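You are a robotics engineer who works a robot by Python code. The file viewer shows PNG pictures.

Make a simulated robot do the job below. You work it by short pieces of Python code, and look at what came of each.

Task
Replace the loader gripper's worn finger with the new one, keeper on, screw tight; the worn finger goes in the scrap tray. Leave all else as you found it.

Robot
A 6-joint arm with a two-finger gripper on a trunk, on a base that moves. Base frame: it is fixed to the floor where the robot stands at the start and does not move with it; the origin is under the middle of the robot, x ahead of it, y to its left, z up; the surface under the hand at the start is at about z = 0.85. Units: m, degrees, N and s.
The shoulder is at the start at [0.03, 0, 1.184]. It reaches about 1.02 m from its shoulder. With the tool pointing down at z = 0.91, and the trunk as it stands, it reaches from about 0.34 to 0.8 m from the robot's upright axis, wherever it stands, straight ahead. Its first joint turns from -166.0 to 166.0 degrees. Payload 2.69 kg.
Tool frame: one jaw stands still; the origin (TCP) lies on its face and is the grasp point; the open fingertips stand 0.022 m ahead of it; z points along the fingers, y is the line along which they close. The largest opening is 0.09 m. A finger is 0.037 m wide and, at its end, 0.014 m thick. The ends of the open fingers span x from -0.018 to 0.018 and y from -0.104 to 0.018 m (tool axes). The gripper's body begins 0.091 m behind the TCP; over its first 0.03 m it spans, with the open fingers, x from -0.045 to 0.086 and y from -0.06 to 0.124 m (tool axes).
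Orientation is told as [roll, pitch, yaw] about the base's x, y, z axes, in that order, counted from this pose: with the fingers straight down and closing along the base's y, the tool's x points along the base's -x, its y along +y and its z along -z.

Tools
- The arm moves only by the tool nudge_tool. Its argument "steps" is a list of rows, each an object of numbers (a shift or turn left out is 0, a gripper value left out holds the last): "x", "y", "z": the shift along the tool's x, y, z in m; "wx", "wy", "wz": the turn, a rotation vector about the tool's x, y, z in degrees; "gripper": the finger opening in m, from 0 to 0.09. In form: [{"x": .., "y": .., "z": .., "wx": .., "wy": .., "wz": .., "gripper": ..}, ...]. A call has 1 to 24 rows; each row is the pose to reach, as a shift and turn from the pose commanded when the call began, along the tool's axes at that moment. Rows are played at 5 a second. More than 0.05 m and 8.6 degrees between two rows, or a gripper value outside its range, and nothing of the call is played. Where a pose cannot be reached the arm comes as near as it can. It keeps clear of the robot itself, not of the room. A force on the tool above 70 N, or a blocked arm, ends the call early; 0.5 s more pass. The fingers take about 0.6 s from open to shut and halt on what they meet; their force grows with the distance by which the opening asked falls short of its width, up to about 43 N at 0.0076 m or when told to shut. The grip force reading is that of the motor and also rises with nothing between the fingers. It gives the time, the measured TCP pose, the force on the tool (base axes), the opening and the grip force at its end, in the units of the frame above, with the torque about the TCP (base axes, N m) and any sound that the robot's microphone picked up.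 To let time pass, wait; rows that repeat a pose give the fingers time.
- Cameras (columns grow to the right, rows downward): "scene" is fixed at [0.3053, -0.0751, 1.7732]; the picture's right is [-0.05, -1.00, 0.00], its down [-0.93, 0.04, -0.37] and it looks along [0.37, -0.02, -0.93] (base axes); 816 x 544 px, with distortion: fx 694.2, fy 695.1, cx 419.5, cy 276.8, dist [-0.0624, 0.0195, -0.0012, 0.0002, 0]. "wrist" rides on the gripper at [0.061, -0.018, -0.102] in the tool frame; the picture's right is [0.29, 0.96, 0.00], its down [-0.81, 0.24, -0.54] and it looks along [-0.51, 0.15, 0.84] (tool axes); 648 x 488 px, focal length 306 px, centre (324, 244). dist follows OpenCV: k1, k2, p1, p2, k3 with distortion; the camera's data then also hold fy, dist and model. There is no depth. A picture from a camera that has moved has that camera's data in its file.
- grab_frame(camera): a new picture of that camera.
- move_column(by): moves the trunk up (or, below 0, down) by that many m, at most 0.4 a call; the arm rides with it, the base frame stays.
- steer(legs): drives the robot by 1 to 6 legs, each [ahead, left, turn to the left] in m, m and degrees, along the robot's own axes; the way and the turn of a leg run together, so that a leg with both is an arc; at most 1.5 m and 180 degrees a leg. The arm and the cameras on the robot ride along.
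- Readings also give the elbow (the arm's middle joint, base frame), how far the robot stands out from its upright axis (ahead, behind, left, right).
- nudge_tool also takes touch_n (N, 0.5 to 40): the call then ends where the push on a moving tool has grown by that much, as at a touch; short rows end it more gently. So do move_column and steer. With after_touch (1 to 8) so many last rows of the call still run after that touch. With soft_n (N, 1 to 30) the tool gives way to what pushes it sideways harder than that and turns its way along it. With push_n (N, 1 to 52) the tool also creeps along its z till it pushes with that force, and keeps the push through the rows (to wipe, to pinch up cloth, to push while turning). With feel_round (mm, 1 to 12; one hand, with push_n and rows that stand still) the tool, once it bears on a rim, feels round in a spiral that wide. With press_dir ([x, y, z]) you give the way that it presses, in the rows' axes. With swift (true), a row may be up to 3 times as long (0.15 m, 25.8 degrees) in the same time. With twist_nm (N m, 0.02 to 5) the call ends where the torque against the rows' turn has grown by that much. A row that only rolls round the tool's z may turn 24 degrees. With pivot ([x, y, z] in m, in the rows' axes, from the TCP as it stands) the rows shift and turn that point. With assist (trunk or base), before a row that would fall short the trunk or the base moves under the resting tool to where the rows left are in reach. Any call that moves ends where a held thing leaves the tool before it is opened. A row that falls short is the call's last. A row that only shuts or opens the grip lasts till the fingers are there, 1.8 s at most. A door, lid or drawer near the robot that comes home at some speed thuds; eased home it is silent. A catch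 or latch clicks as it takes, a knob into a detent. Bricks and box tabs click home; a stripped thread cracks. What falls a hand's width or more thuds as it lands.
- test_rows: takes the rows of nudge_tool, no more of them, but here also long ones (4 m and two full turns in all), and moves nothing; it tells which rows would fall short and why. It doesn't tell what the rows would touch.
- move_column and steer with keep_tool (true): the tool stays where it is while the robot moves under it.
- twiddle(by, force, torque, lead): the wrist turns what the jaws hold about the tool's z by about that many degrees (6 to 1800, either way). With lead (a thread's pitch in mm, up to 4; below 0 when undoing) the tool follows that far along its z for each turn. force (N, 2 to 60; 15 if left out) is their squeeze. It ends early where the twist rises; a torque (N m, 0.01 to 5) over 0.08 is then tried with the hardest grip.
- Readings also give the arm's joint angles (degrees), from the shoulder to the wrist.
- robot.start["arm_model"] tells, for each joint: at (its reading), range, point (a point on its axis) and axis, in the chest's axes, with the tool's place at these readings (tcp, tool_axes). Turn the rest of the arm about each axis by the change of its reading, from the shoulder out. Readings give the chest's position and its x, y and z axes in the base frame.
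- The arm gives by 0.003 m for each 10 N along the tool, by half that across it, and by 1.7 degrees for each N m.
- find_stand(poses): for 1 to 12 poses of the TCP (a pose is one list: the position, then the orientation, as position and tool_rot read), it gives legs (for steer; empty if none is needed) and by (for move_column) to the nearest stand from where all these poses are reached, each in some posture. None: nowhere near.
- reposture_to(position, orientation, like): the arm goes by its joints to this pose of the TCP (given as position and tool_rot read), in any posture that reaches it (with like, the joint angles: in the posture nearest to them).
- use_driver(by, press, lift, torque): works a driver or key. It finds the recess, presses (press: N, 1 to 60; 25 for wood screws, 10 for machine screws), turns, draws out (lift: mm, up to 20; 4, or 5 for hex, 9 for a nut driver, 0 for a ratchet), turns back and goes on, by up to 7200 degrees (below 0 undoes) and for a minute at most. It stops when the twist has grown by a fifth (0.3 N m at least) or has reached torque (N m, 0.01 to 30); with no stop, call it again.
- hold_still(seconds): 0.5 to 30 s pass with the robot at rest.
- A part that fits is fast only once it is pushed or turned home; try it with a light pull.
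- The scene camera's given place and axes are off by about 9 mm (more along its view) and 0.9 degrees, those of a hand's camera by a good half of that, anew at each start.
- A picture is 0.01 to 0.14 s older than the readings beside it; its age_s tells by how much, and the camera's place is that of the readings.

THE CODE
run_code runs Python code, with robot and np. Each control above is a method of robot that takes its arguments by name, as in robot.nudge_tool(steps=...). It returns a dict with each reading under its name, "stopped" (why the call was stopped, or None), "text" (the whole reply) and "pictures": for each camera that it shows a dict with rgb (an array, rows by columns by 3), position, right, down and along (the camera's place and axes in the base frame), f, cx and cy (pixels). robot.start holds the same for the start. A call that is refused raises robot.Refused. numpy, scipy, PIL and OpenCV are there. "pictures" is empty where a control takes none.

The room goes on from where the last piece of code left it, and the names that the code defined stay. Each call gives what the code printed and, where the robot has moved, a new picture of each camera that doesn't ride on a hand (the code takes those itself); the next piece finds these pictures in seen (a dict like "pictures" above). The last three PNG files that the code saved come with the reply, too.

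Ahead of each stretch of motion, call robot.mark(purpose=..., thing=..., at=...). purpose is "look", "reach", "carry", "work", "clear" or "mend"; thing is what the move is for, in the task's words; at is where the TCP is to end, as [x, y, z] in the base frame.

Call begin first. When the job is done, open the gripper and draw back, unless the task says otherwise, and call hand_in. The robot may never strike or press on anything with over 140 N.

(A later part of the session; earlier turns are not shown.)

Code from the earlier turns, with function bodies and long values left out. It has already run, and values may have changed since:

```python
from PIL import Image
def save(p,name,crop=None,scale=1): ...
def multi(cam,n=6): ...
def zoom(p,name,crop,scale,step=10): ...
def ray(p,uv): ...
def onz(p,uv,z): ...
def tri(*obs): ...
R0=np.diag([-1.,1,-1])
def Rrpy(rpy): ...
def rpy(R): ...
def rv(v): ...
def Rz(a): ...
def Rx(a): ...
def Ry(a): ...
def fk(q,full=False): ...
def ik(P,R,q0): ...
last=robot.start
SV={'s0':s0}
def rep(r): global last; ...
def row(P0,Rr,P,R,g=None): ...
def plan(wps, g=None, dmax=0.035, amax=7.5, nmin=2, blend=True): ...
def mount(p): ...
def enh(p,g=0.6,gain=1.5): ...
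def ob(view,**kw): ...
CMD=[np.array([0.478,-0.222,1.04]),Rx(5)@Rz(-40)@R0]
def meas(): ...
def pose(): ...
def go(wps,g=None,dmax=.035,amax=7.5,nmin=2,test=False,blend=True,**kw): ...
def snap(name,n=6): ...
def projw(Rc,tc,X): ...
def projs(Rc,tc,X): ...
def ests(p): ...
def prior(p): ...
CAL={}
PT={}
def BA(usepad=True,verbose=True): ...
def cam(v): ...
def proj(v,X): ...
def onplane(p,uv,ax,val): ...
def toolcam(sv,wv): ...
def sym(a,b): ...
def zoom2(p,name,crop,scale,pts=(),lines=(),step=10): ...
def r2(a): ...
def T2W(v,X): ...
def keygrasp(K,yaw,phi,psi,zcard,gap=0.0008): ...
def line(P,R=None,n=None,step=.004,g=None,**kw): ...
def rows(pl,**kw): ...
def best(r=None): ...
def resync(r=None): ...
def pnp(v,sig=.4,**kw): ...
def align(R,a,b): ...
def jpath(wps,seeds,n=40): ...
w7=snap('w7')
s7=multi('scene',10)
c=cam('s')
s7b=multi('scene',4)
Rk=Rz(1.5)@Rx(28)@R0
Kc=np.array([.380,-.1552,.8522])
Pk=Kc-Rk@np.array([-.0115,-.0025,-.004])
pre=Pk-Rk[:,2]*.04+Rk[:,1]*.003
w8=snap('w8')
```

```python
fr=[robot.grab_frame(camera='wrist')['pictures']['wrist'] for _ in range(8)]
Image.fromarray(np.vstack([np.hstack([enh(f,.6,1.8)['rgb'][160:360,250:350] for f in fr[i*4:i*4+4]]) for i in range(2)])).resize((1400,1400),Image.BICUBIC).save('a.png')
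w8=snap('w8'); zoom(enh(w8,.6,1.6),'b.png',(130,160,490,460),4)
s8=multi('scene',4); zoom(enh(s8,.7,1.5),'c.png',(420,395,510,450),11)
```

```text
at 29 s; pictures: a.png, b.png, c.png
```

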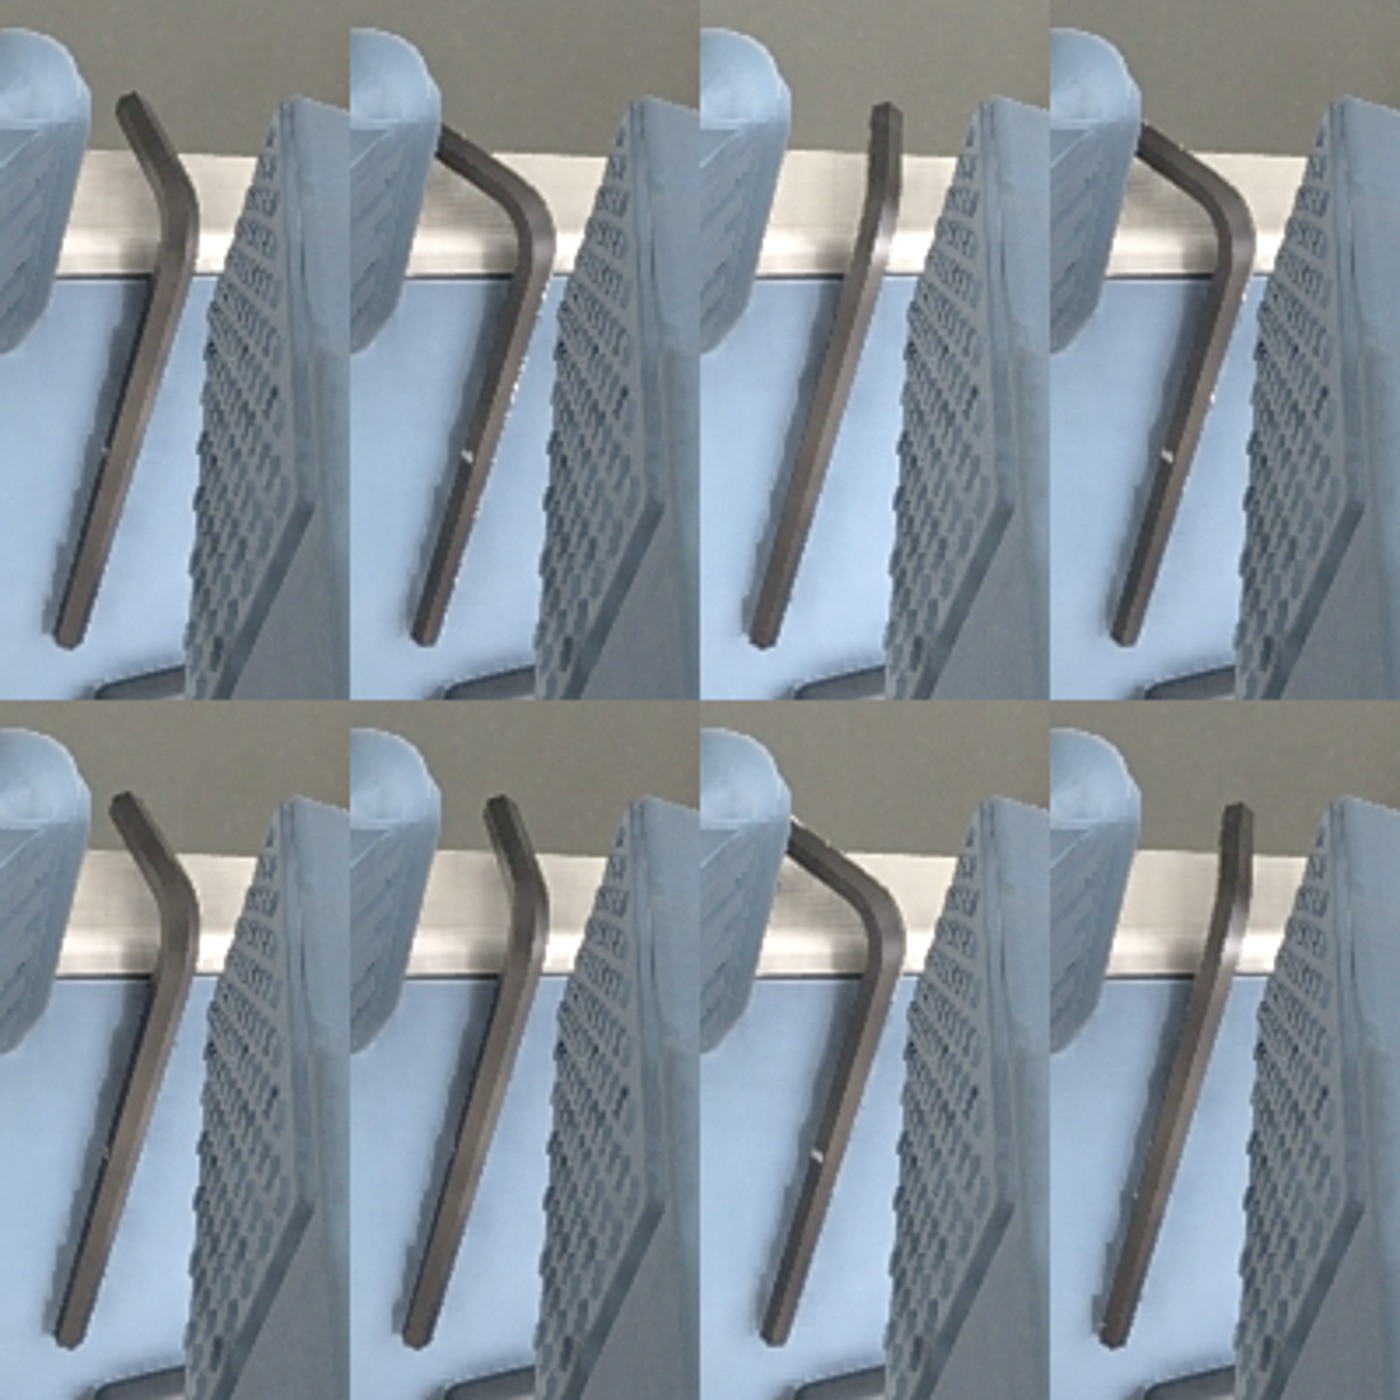

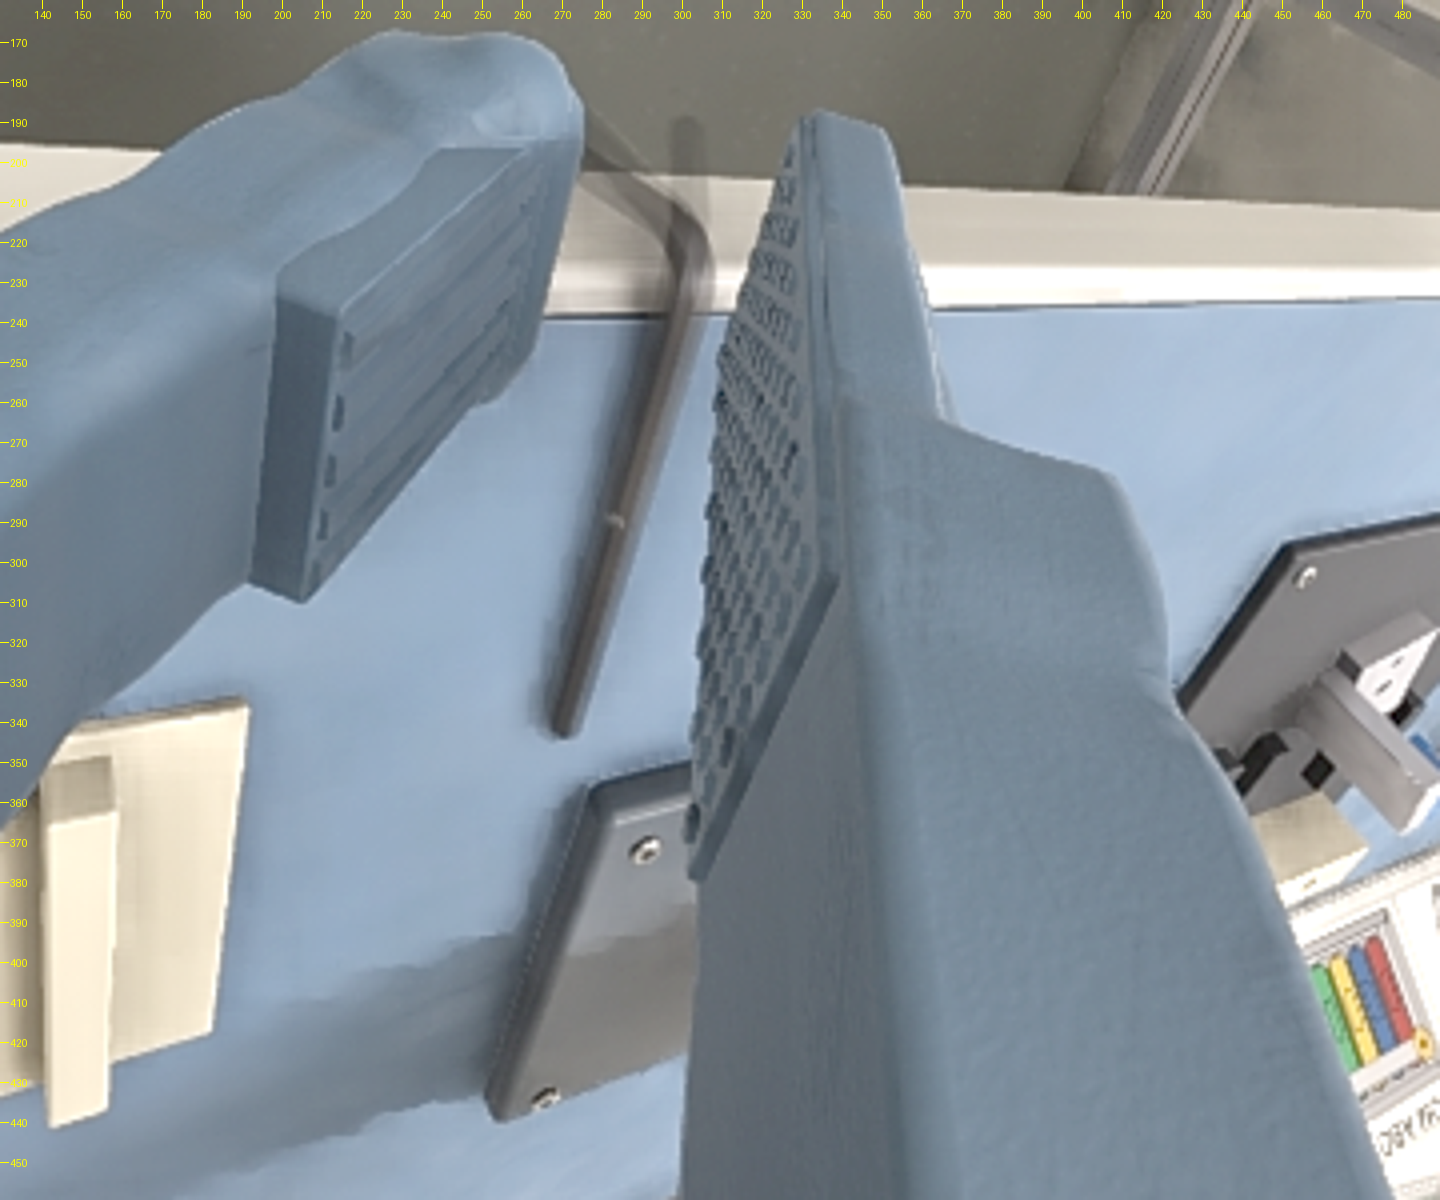

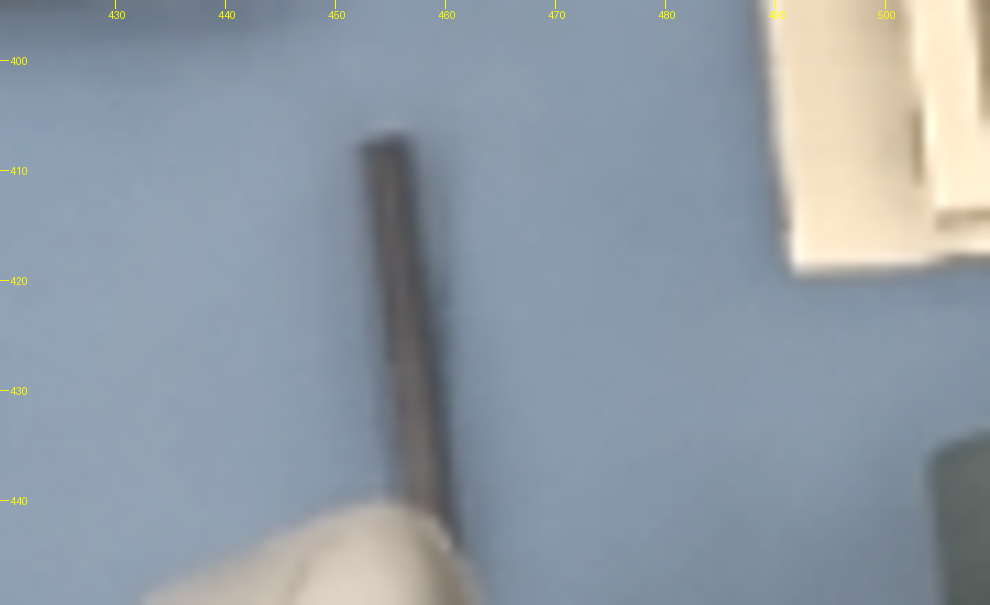

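```python
ob('w8',c2=(191.8,336),c3=(182.7,417.3),r1a=(158.3,362),r1b=(141.5,365.3),r1c=(156.7,436.5),r1d=(141.8,441.5),plateR=(291,372.7),plateRf=(266,434.7),matR=(456.5,304.2))
BA()
for k in ('c2','scrR','hR'): print(k,PT[k],(CAL['sd'][k]*1e3).round(1))
c=cam('w8'); zt0=PT['c2'][2]-.0015
print('blue edge',onz(c,(270,239.5),zt0),onz(c,(400,235.5),zt0),'bevel low',onz(c,(400,226),zt0-.003),onz(c,(275,229),zt0-.003))
print('edge w3',[onz(cam('w3'),uv,zt0-.002) for uv in [(83,0),(105,414)]],[onz(cam('w3'),uv,zt0) for uv in [(102,0),(115,411)]])
print('key',onz(c,(270,343),zt0+.0025),onz(c,(299.5,240),zt0+.0025))
print('scene',onz(cam('s'),(454.5,406.7),zt0+.0025),onz(cam('s'),(462,481.2),zt0-.005))
print('short tip',[onz(c,(301.5,190.5),z) for z in (zt0-.024,zt0-.027)])
```

```text
w0 rms 0.23 [('kLd', array([-1.3, -0.2]))]
w1 rms 0.23 []
w2 rms 0.22 []
w3 rms 0.19 []
w4 rms 0.11 []
w5 rms 0.21 []
w6 rms 0.22 []
w7 rms 0.16 []
w8 rms 0.23 []
s rms 0.18 []
pad 0.014599740804131301 -0.043872891599670054 [-0.4  0.4  1.6 -2.1  0.2  1.3 -0.8 -1.3]
mount [-0.14  0.29 -0.01 -0.64  1.61  8.69] [0.11 0.16 0.2  0.51 0.38 1.09] scene [ -0.92   0.35   0.48   3.64 -16.75  -2.76] cost 61.483679208380664
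w0 [array([0.9, 1.2, 0.1]), array([-0.7,  0.8,  0.5]), array([0.9, 1.2, 0.1])] [-0.04  0.02 -0.09]
w1 [array([-0.3,  0.1,  0. ]), array([-0.3,  0.9,  0.1]), array([-0.4,  0.4,  1.2])] [-0.02 -0.06 -0.07]
w2 [array([0.1, 0.2, 1.1]), array([-0.5,  0.1, -1.2]), array([-0.4,  1.2,  1.1])] [ 0.12  0.03 -0.21]
w3 [array([ 0.3,  0.5, -0.2]), array([-0.2, -0.7, -0.8]), array([-0.4,  1.3,  1.6])] [-0.02 -0.18 -0.07]
w4 [array([ 0.2, -0.1,  0.4]), array([-0.9, -0.6, -0.2]), array([-0.4, -0.4,  0.1])] [0.01 0.02 0.01]
w5 [array([ 0.7,  0.8, -0.9]), array([-0.9, -1.7,  0.4]), array([-0.1, -0.5, -0.2])] [ 0.01 -0.02  0.01]
w6 [array([-0.1,  0.6,  0.4]), array([ 0.5, -0.9, -0.3]), array([-0.3,  0.4,  0.6])] [-0.08 -0.48  0.19]
w7 [array([ 0.9,  0.3, -0.8]), array([-0.6, -0.2,  0.6]), array([ 0.9,  0.3, -0.8])] [ 0.08 -0.02  0.06]
w8 [array([ 0.3, -0.1,  0.8]), array([ 0.4, -0.7,  0. ]), array([ 0. , -0.2,  0.9])] [-0.24  0.22 -0.1 ]
c2 [ 0.4533 -0.1983  0.8508] [0.6 0.4 1.2]
scrR [ 0.5458 -0.1068  0.9766] [1.  0.7 1.2]
hR [0.6035 0.0846 0.8756] [1.9 1.4 1.7]
blue edge [ 0.3921 -0.1678  0.8493] [ 0.3898 -0.0786  0.8493] bevel low [ 0.3844 -0.0793  0.8463] [ 0.3879 -0.165   0.8463]
edge w3 [array([ 0.3884, -0.2115,  0.8473]), array([ 0.3921, -0.4149,  0.8473])] [array([ 0.394 , -0.2098,  0.8493]), array([ 0.3974, -0.4109,  0.8493])]
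key [ 0.4724 -0.1496  0.8518] [ 0.3908 -0.1529  0.8518]
scene [ 0.4723 -0.1502  0.8518] [ 0.3767 -0.1532  0.8443]
short tip [array([ 0.3758, -0.1443,  0.8253]), array([ 0.3772, -0.1425,  0.8223])]
at 29 s; pictures: none, as the robot has not moved
```

```python
CMD[0]=CAL['T']['w8'][0].copy()
Rk=Rz(2)@R0
Pk=np.array([.3675,-.1533+.0025+.003,.8488])
robot.mark(purpose='mend',thing='hex key',at=[.370,-.1508,.8488])
go([(Pk+[0,0,.026],Rk),(Pk,Rk)],dmax=.012,amax=7)
r=rows([(Pk+[d,-.002,0],Rk) for d in (.0008,.0016,.0024,.0032,.004)],touch_n=3)
w9=snap('w9',2); zoom(enh(w9,.6,1.6),'b.png',(180,160,420,460),4)
```

```text
{'time_s': 30.7, 'stopped': None, 'position': [0.3676, -0.1474, 0.8487], 'tool_rot': [0.3, 0.1, 2.2], 'wrist_force': [-0.7, -0.2, -0.5], 'torque': [0.02, 0.05, -0.01], 'grip_width': 0.0188, 'grip_force': 0.1, 'joint angles': [23.8, 41.9, 0.0, 134.0, 1.5, 4.1, -27.5]}
   ["joints allow a turn about the tool's z of: [200.0, -150.0]"]
   meas-cmd mm [ 0.1  0.4 -0.1] deg [0.3  0.11 0.2 ]
{'time_s': 32.1, 'stopped': "stopped in row 4: the force on the tool changed by as much as was asked; the commanded pose now lies on the row's line, as far along as the tool got", 'position': [0.368, -0.1511, 0.8494], 'tool_rot': [0.2, 0.1, 2.1], 'wrist_force': [0.0, 0.8, 0.0], 'torque': [-0.01, 0.04, -0.01], 'grip_width': 0.0188, 'grip_force': 0.1, 'joint angles': [24.2, 42.0, 0.0, 133.8, 1.7, 4.2, -28.0]}
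   ["joints allow a turn about the tool's z of: [200.0, -150.0]", "stopped in row 4: the force on the tool changed by as much as was asked; the commanded pose now lies on the row's line, as far along as the tool got"]
   meas-target mm [-2.8 -1.7  1.1] deg [0.19 0.08 0.16]
at 33 s; pictures: scene, b.png
```

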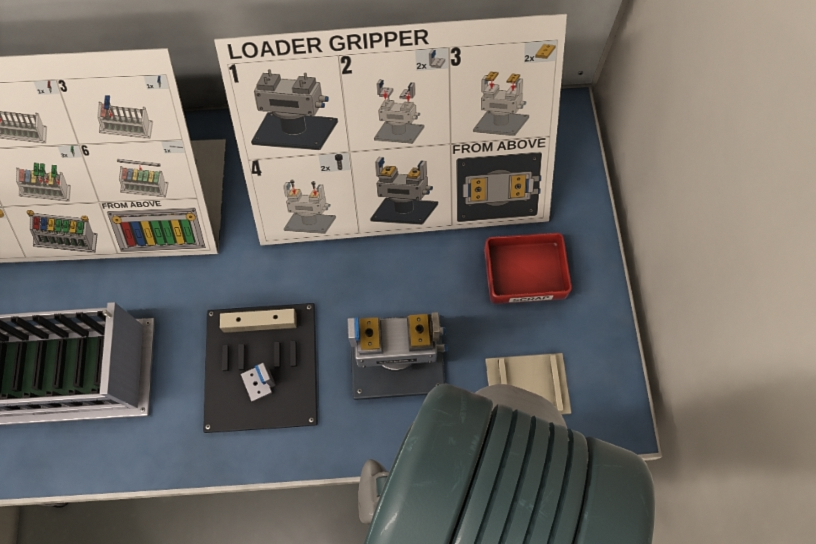

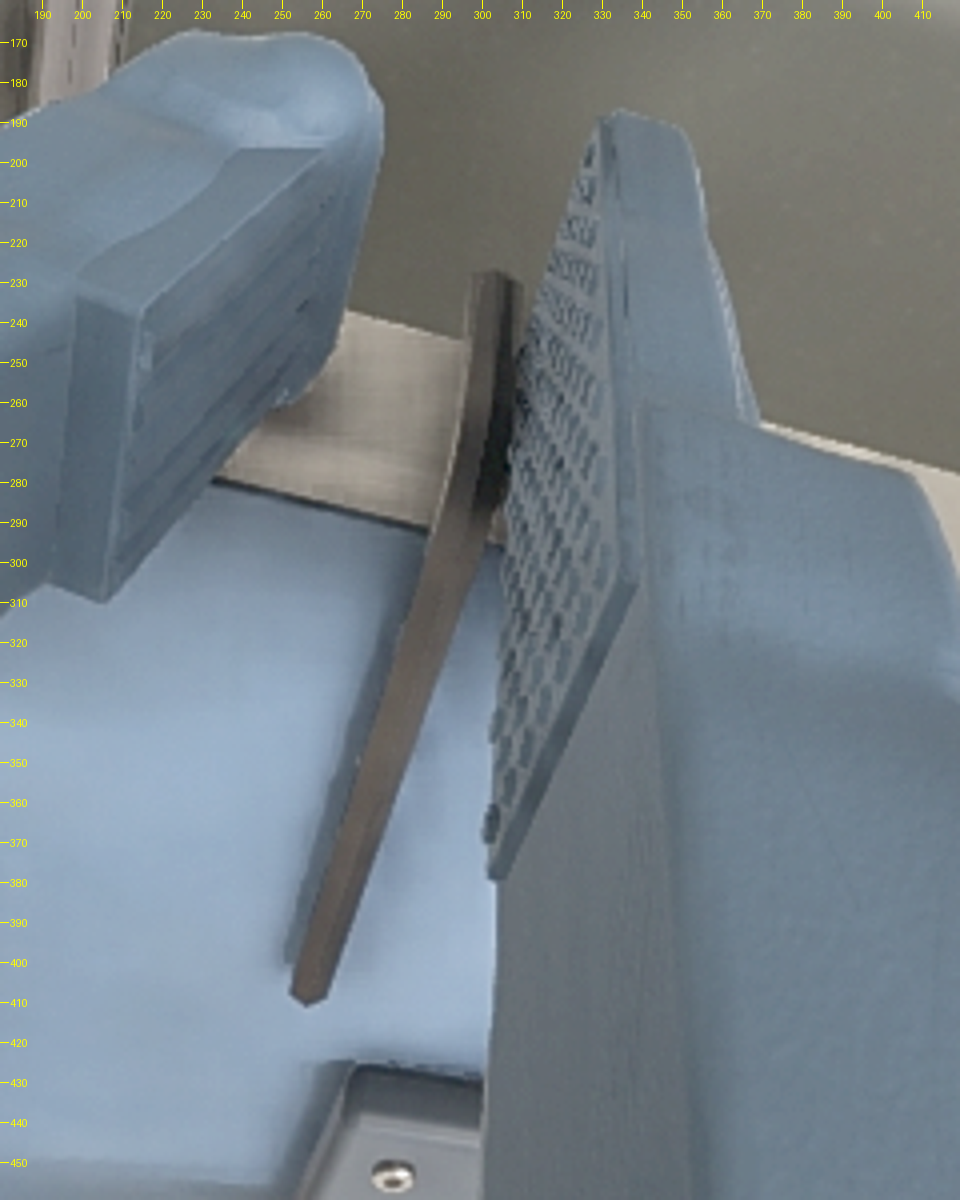

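```python
w9=snap('w9',6); save(enh(w9,.7,1.4),'a.png',scale=2)
P,R=pnp('w9',plateR=(277.5,453.5))
tc=cam('tool')
for z in (.024,.027,.03): print(onz(tc,(303,230),z))
print('tip',R.T@(onz(cam('w9'),(256.5,408),.8518)-P),'arm',R.T@(onz(cam('w9'),(292,300),.8518)-P))
L=[[[x,-.004,.027],[x,-.004,.0035],[x-.002,-.004,-.0005],[x-.006,-.004,-.0025],[x-.092,-.004,-.0025]] for x in (-.0105,)]
rim=[[x,-.0202,.011] for x in (-.013,0,.013)]
zoom2(enh(w9,.6,1.6),'b.png',(230,160,360,320),8,pts=proj('tool',rim),lines=[proj('tool',l) for l in L])
```

```text
pnp w9 [-0.02  0.07  0.08 -0.88  1.41 -1.37] res px [ 0.2 -0.2] P [ 0.3677 -0.15    0.8486]
[-0.0081 -0.005   0.024 ]
[-0.0098 -0.0048  0.027 ]
[-0.0115 -0.0045  0.03  ]
tip [-0.1053 -0.0035 -0.0035] arm [-0.0248 -0.0036 -0.0033]
at 33 s; pictures: a.png, b.png
```

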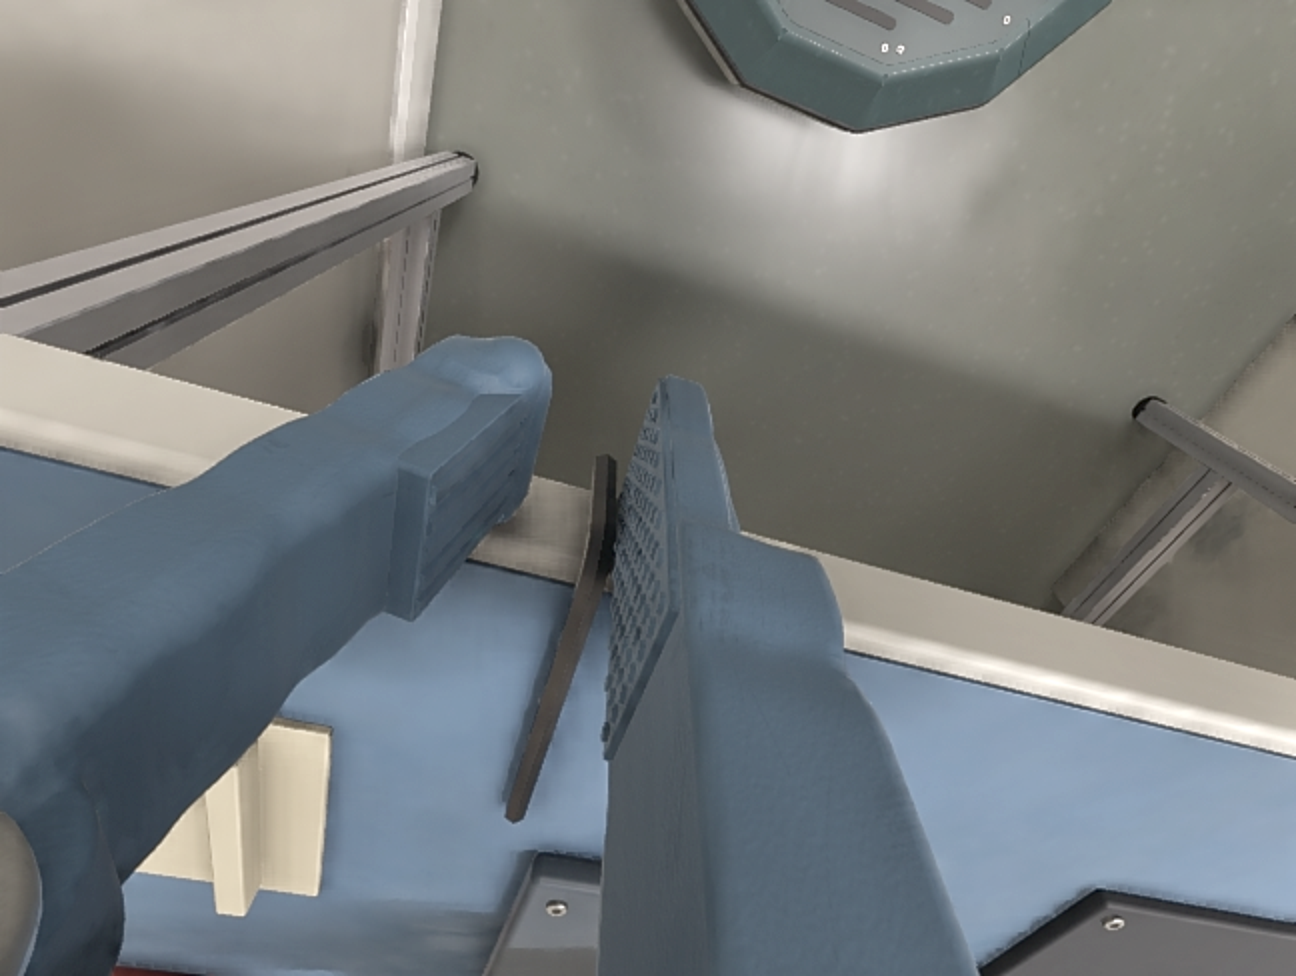

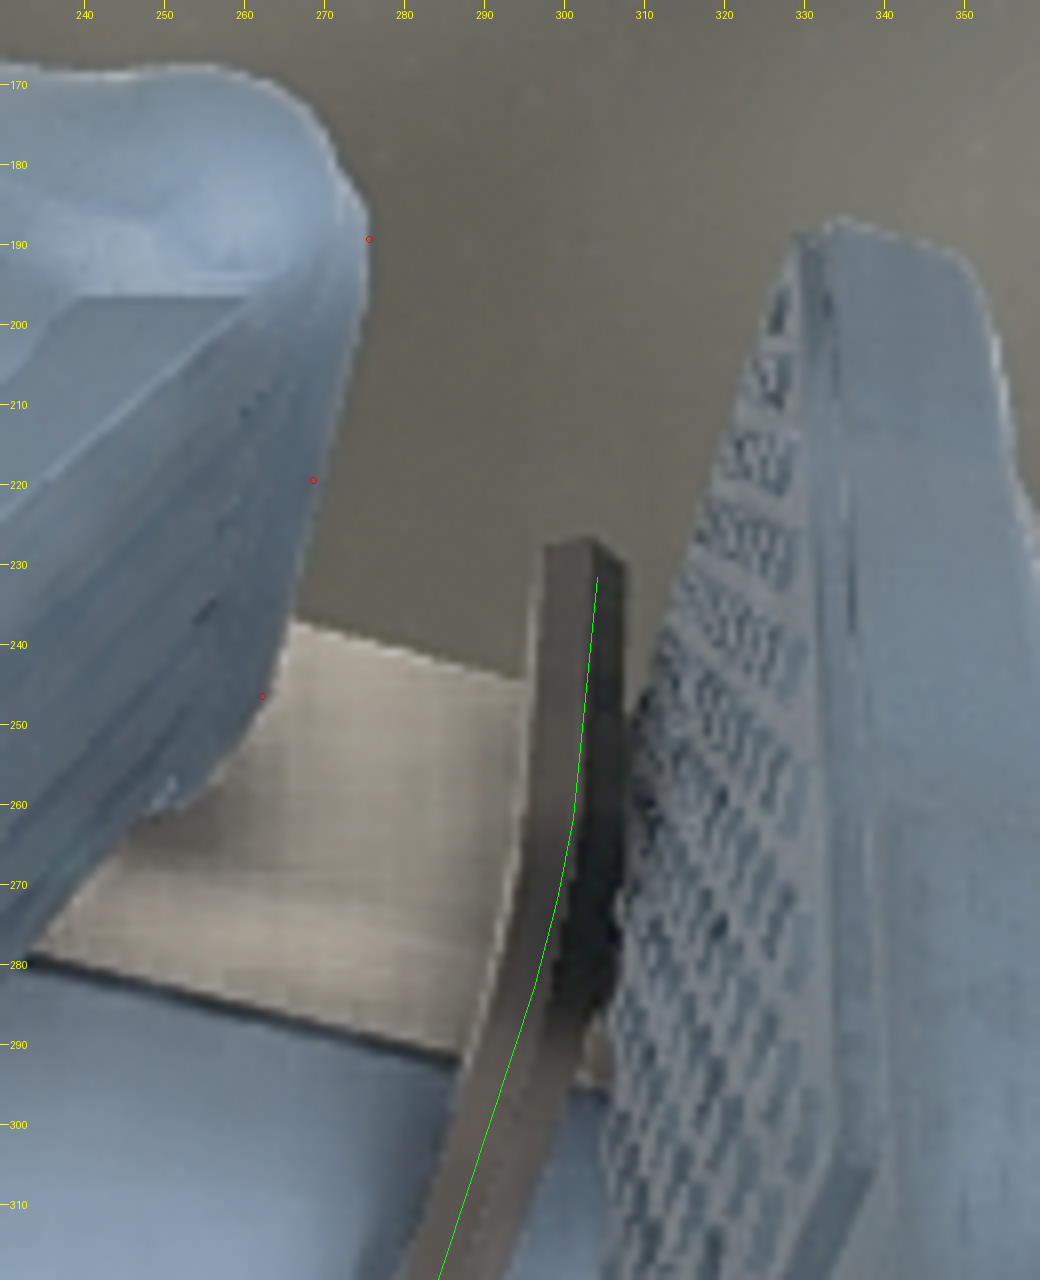

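```python
CMD[:]=[np.array([.368,-.1503,.8488]),Rk]
Rp=Rz(2)@Ry(-20)@R0
def pushpose(xc,h=.0015): return np.array([xc,-.1496+(xc-.4725)*.04,.8493+h])-Rp@np.array([.016,.0045,.022])
Rh=Rz(2)@Ry(-90)@R0
Ph=np.array([.3645,-.1515,.8518-.006])
print(ik(pushpose(.478),Rp,last['joint angles']))
for sd in ([60,80,0,130,65,-100,0],[60,80,0,130,-65,-100,0]):
    q,c=ik(Ph,Rh,sd); print(q.round(),c,np.array(fk(q,True)[2]).round(3).tolist())
q,c=ik(Ph-[.03,0,0],Rh,q); print(q.round(),c,np.array(fk(q,True)[2]).round(3).tolist())
print(robot.find_stand(poses=[list(Ph)+[0,-90,2],list(Ph+[-.015,0,.03])+[0,-85,2]])['text'])
go([(Ph+[0,0,.04],Rz(2)@Ry(-30)@R0),(Ph+[-.01,0,.03],Rh),(Ph,Rh)],test=True)
```

```text
(array([  22.7221,   41.3461,    0.    ,  128.0525,  132.8111,   11.2469, -156.7624]), np.float64(7.018737120497096e-28))
[  59.   89.    0.  133.  -67. -109.  -38.] 2.7657252043762e-28 [[0.03, 0.0, 1.01], [0.03, 0.0, 1.183], [0.093, -0.104, 1.185], [0.24, -0.348, 1.151], [0.214, -0.305, 1.036], [0.127, -0.16, 0.846], [0.197, -0.157, 0.846]]
[  59.   89.    0.  133.  -67. -109.  -38.] 2.0127407960141663e-23 [[0.03, 0.0, 1.01], [0.03, 0.0, 1.183], [0.093, -0.104, 1.185], [0.24, -0.348, 1.151], [0.214, -0.305, 1.036], [0.127, -0.16, 0.846], [0.197, -0.157, 0.846]]
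[  68.   90.    0.  134.  -75. -104.  -42.] 1.2170074647954436e-27 [[0.03, 0.0, 1.01], [0.03, 0.0, 1.183], [0.077, -0.112, 1.183], [0.186, -0.375, 1.142], [0.165, -0.324, 1.029], [0.097, -0.16, 0.846], [0.167, -0.157, 0.846]]
legs: [[-0.075, 0.0, 0.0]]
by: 0.0
15 would fall short: row 2, 3, 4, 5, 6, 7, 8, 9, 10, 11, 12, 13, 14, 15 (row 2: the arm can't take that pose from this posture; short by 0.009 m and 7.0 degrees; the last pose is in reach with the trunk moved by 0.15 m; with assist the robot looks for a place from which the rows are in reach)
at 33 s; pictures: scene
```

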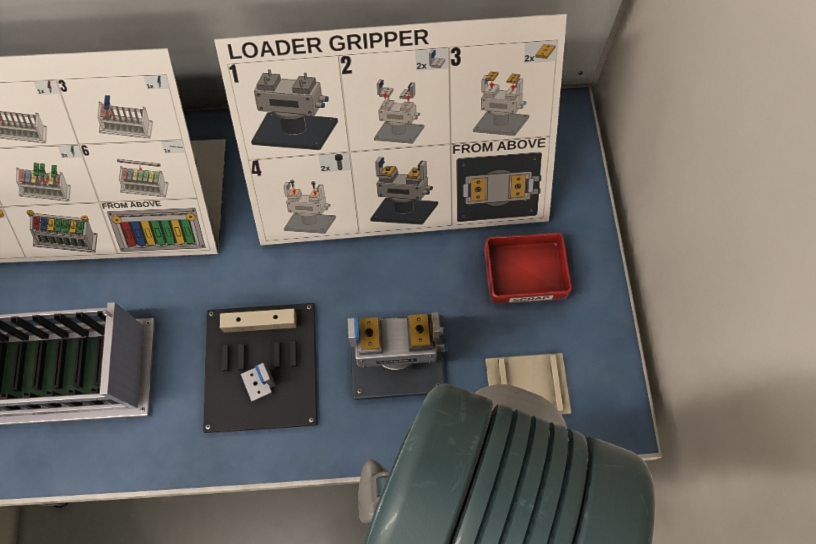

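```python
robot.mark(purpose='mend',thing='hex key',at=pushpose(.478).tolist())
P0_=pose()[0]
rows([(P0_+[-.001,.0015,.002],Rk),(P0_+[-.001,.002,.015],Rk),(P0_+[0,.002,.032],Rk),(P0_+[.004,.002,.044],Rk)])
r=rep(robot.steer(legs=[[-0.12,0,0]],keep_tool=True)); print(r['text'])
chest=np.array(r['chest position']); CA=np.array(r['chest axes']).T
resync(); w10=snap('w10',3); save(w10,'a.png',scale=2); print(proj('w10',[PT['plateR'],PT['c2'],PT['matR']]))
zoom2(enh(w10,.6,1.6),'b.png',(130,160,490,460),4,pts=proj('w10',[PT[k] for k in ('plateR','c2','c3','plateRf','r1a')]))
```

```text
{'time_s': 34.1, 'stopped': None, 'position': [0.3705, -0.1479, 0.8925], 'tool_rot': [0.2, 0.1, 2.1], 'wrist_force': [0.1, -0.2, -0.4], 'torque': [-0.05, -0.01, 0.03], 'grip_width': 0.0188, 'grip_force': 0.1, 'joint angles': [23.6, 34.7, 0.0, 135.0, 0.8, 10.2, -26.4]}
   ["joints allow a turn about the tool's z of: [200.0, -150.0]"]
   meas-target mm [-1.6  0.6 -0.1] deg [0.19 0.1  0.16]
{'time_s': 37.2, 'stopped': None, 'position': [0.3694, -0.1481, 0.8937], 'tool_rot': [0.3, 0.2, 2.3], 'wrist_force': [-0.2, -0.4, 0.1], 'torque': [-0.04, -0.01, -0.03], 'grip_width': 0.0188, 'grip_force': 0.1, 'joint angles': [17.9, 41.4, 0.0, 115.5, 0.4, 23.1, -20.4]}
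time_s: 37.2
position: [0.3694, -0.1481, 0.8937]
tool_rot: [0.3, 0.2, 2.3]
wrist_force: [-0.2, -0.4, 0.1]
torque: [-0.04, -0.01, -0.03]
grip_width: 0.0188
grip_force: 0.1
joint angles: [17.9, 41.4, 0.0, 115.5, 0.4, 23.1, -20.4]
elbow: [0.1962, -0.0951, 1.4585]
trunk travel left (down, up): [-0.252, 0.288]
robot x, y, heading: [-0.1237, -0.0005, -0.2]
stands out: [0.549, 0.27, 0.27, 0.27]
chest position: [-0.116, -0.0006, 1.1842]
chest axes: [[1.0, 0.0, -0.0026], [0.0, 1.0, 0.0008], [0.0026, -0.0008, 1.0]]
[[283.3968 378.7069]
 [193.6716 296.5793]
 [517.5534 390.5182]]
at 38 s; pictures: scene, a.png, b.png
```

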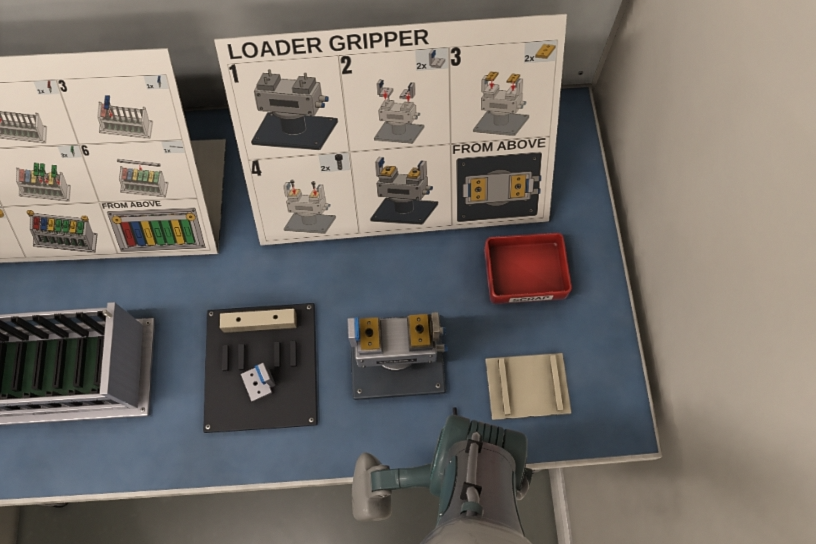

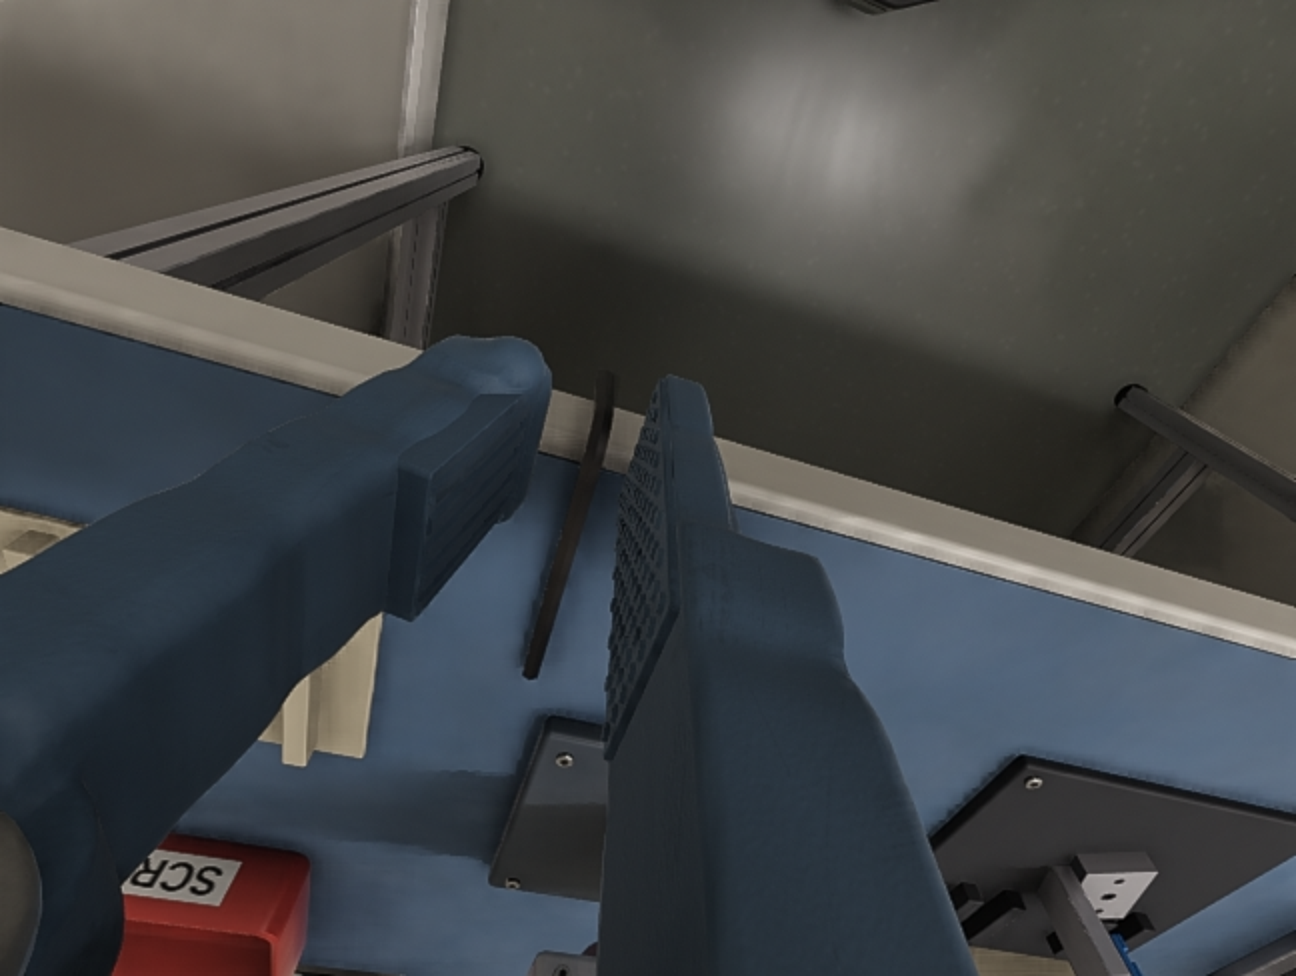

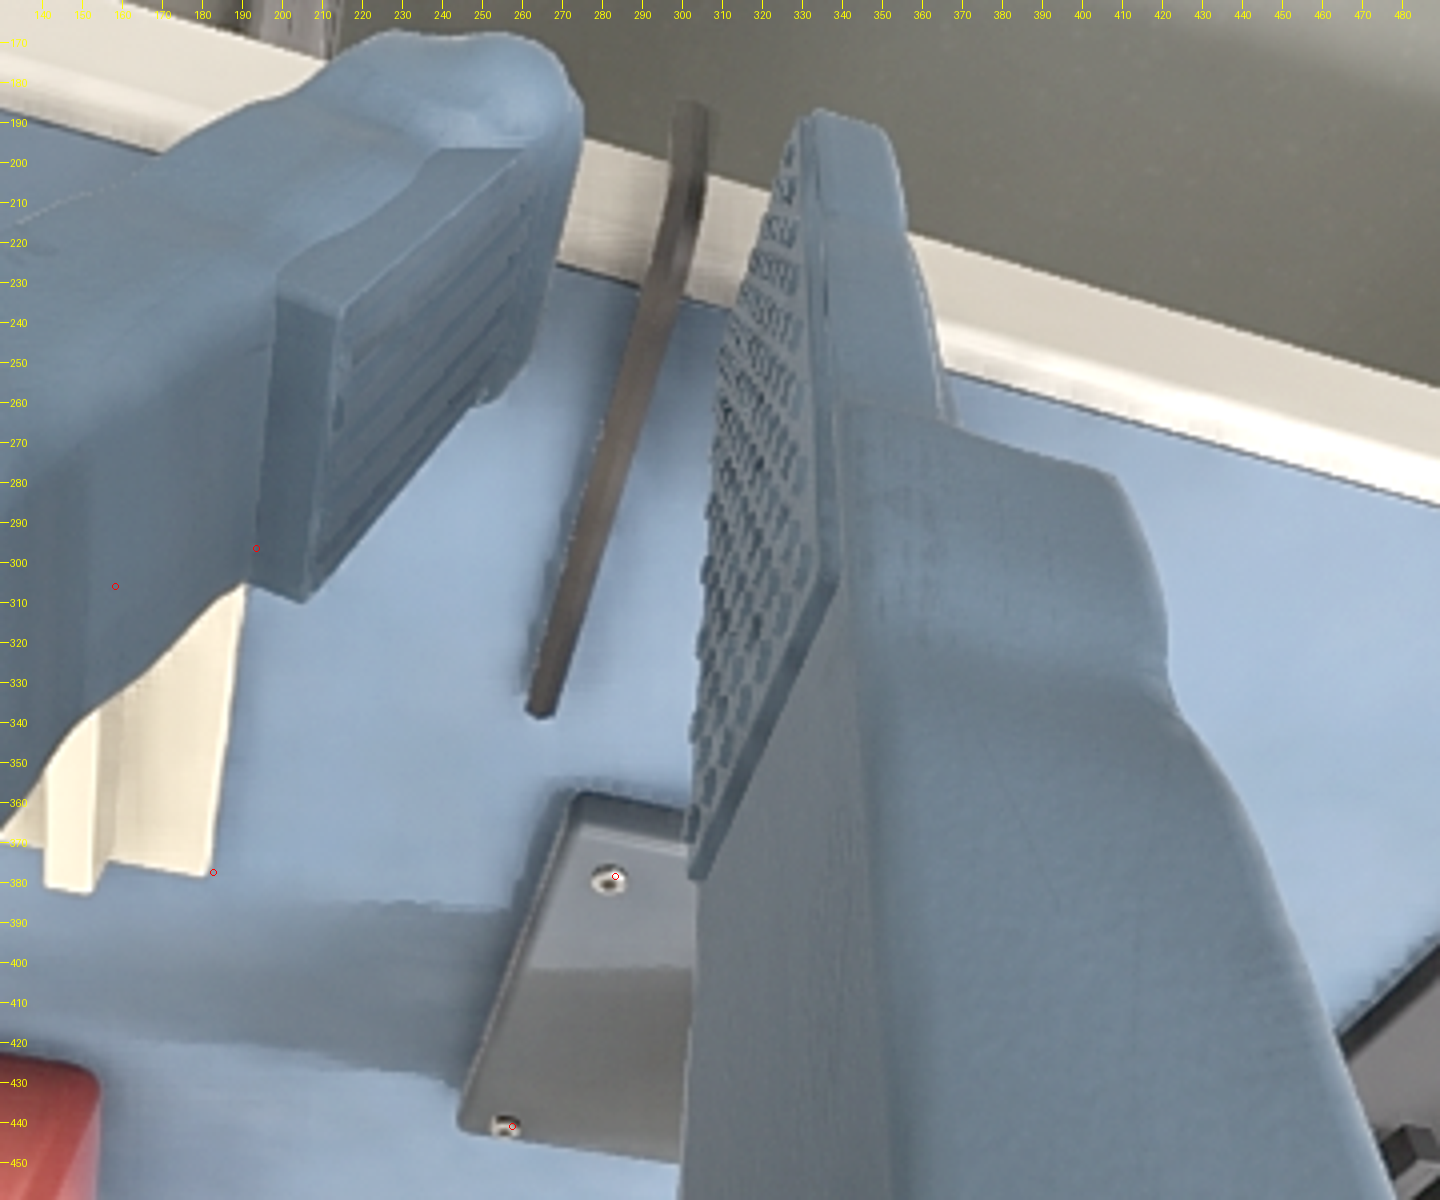

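```python
P,R=pnp('w10',plateR=(281.7,380.3),c3=(181.5,378.7),plateRf=(256,442.5),r1c=(152.3,383),matR=(516.7,392))
c=cam('w10'); kt_w=onz(c,(264.5,337),.8518); kb_w=onz(c,(296,230),.8518); print(kt_w,kb_w)
CMD[:]=[P.copy(),R.copy()]
ku=(kt_w-kb_w)/np.linalg.norm(kt_w-kb_w); print(np.degrees(np.arctan2(ku[1],ku[0])))
Rp=Rz(2)@Ry(-18)@R0
def pushpose(d,h=.0015): return kt_w+ku*d+[0,0,h-.0025]-Rp@np.array([.016,.0045,.022])
go([(pushpose(.008,.02),Rp),(pushpose(.007,.003),Rp)],dmax=.02,amax=6)
w11=snap('w11',3); zoom(enh(w11,.6,1.6),'b.png',(130,0,490,330),4)
```

```text
pnp w10 [-0.03  0.04  0.06 -0.55  0.69 -0.71] res px [ 0.2 -0.3 -0.4  0.1  0.2 -0.   0.1  0.  -0.1  0. ] P [ 0.3695 -0.1473  0.8929]
[ 0.4717 -0.1499  0.8518] [ 0.3885 -0.1532  0.8518]
2.267604304390398
{'time_s': 40.2, 'stopped': None, 'position': [0.4876, -0.1558, 0.8795], 'tool_rot': [-0.3, -17.9, 1.9], 'wrist_force': [-0.7, 1.3, 0.2], 'torque': [0.0, 0.05, 0.01], 'grip_width': 0.0188, 'grip_force': 0.1, 'joint angles': [17.2, 47.6, 0.0, 106.5, 32.2, 10.3, -50.0]}
   ["joints allow a turn about the tool's z of: [220.0, -120.0]"]
   meas-cmd mm [ 0.3 -1.9  1.3] deg [-0.29  0.09 -0.19]
at 41 s; pictures: scene, b.png
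```

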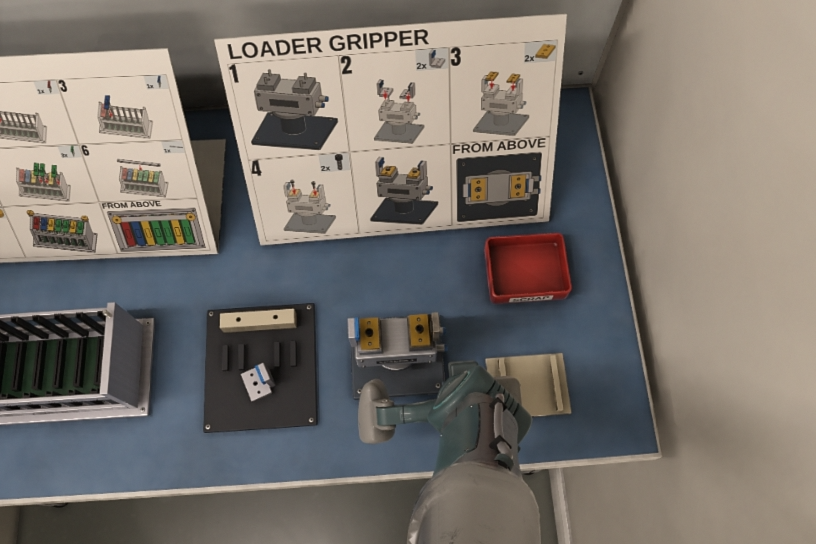

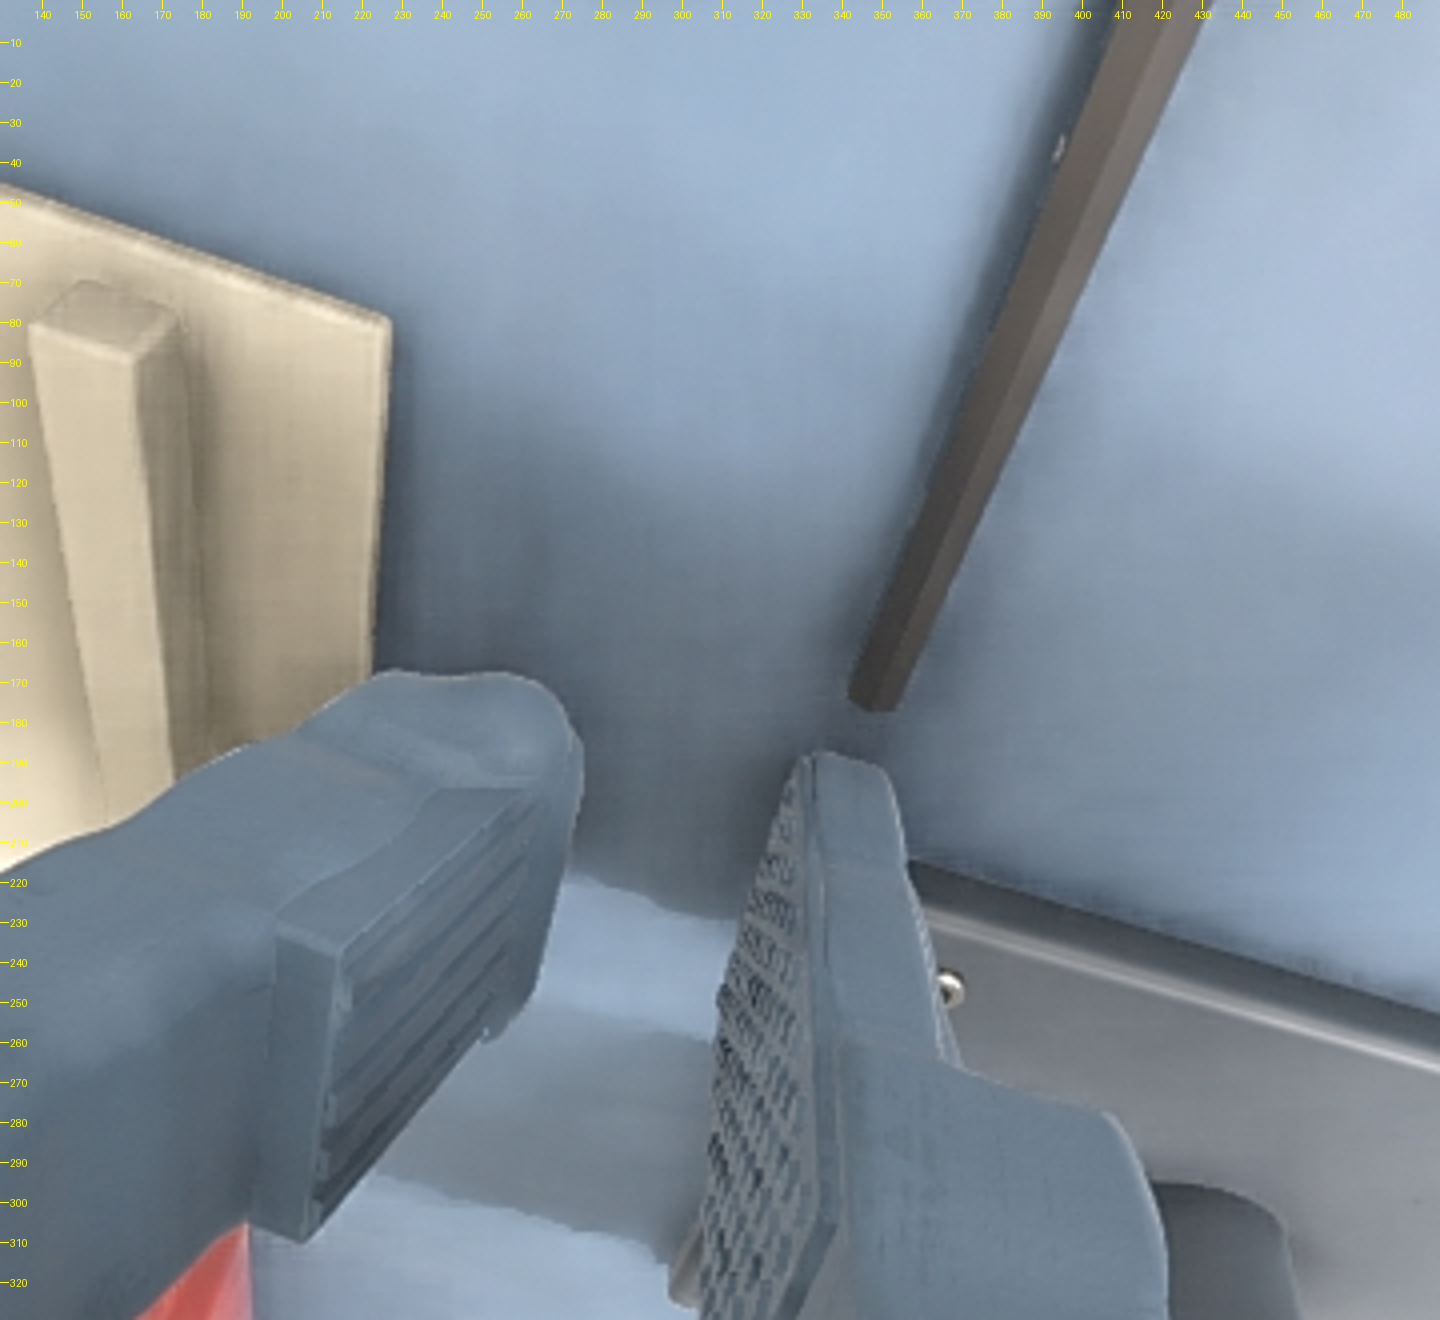

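```python
P,R=pnp('w11',c2=(225,80.5),r1a=(162.7,89.5),r1b=(136.3,80.7),plateR=(365.7,247.5))
print('corner',T2W('w11',[.016,.0045,.022]),'tip',onz(cam('w11'),(347.5,174.5),.8518))
CMD[0]=P.copy()
r=rows([(pushpose(d,.0017),Rp) for d in (.005,.002,-.001,-.004,-.007,-.010,-.0125,-.0135)],touch_n=6)
w12=snap('w12',3); zoom(enh(w12,.6,1.6),'b.png',(130,0,490,330),4)
print('tip',onz(cam('w12'),(342,189),.8518))
```

```text
pnp w11 [ 0.09 -0.03 -0.22 -0.69  1.1  -1.24] res px [ 1.   0.4 -0.4 -0.5 -0.  -0.1 -0.5  0. ] P [ 0.4878 -0.1541  0.8783]
corner [[ 0.4792 -0.15    0.8524]] tip [ 0.4721 -0.1498  0.8518]
{'time_s': 43.8, 'stopped': None, 'position': [0.4685, -0.1551, 0.8766], 'tool_rot': [-0.3, -17.9, 1.9], 'wrist_force': [0.7, -0.7, 0.1], 'torque': [0.01, 0.01, 0.02], 'grip_width': 0.0188, 'grip_force': 0.0, 'joint angles': [17.9, 46.6, 0.0, 110.1, 42.6, 8.4, -61.2]}
   ["joints allow a turn about the tool's z of: [240.0, -110.0]"]
   meas-target mm [ 1.2 -0.2 -0. ] deg [-0.25  0.1  -0.13]
tip [ 0.4586 -0.1505  0.8518]
at 44 s; pictures: scene, b.png
```

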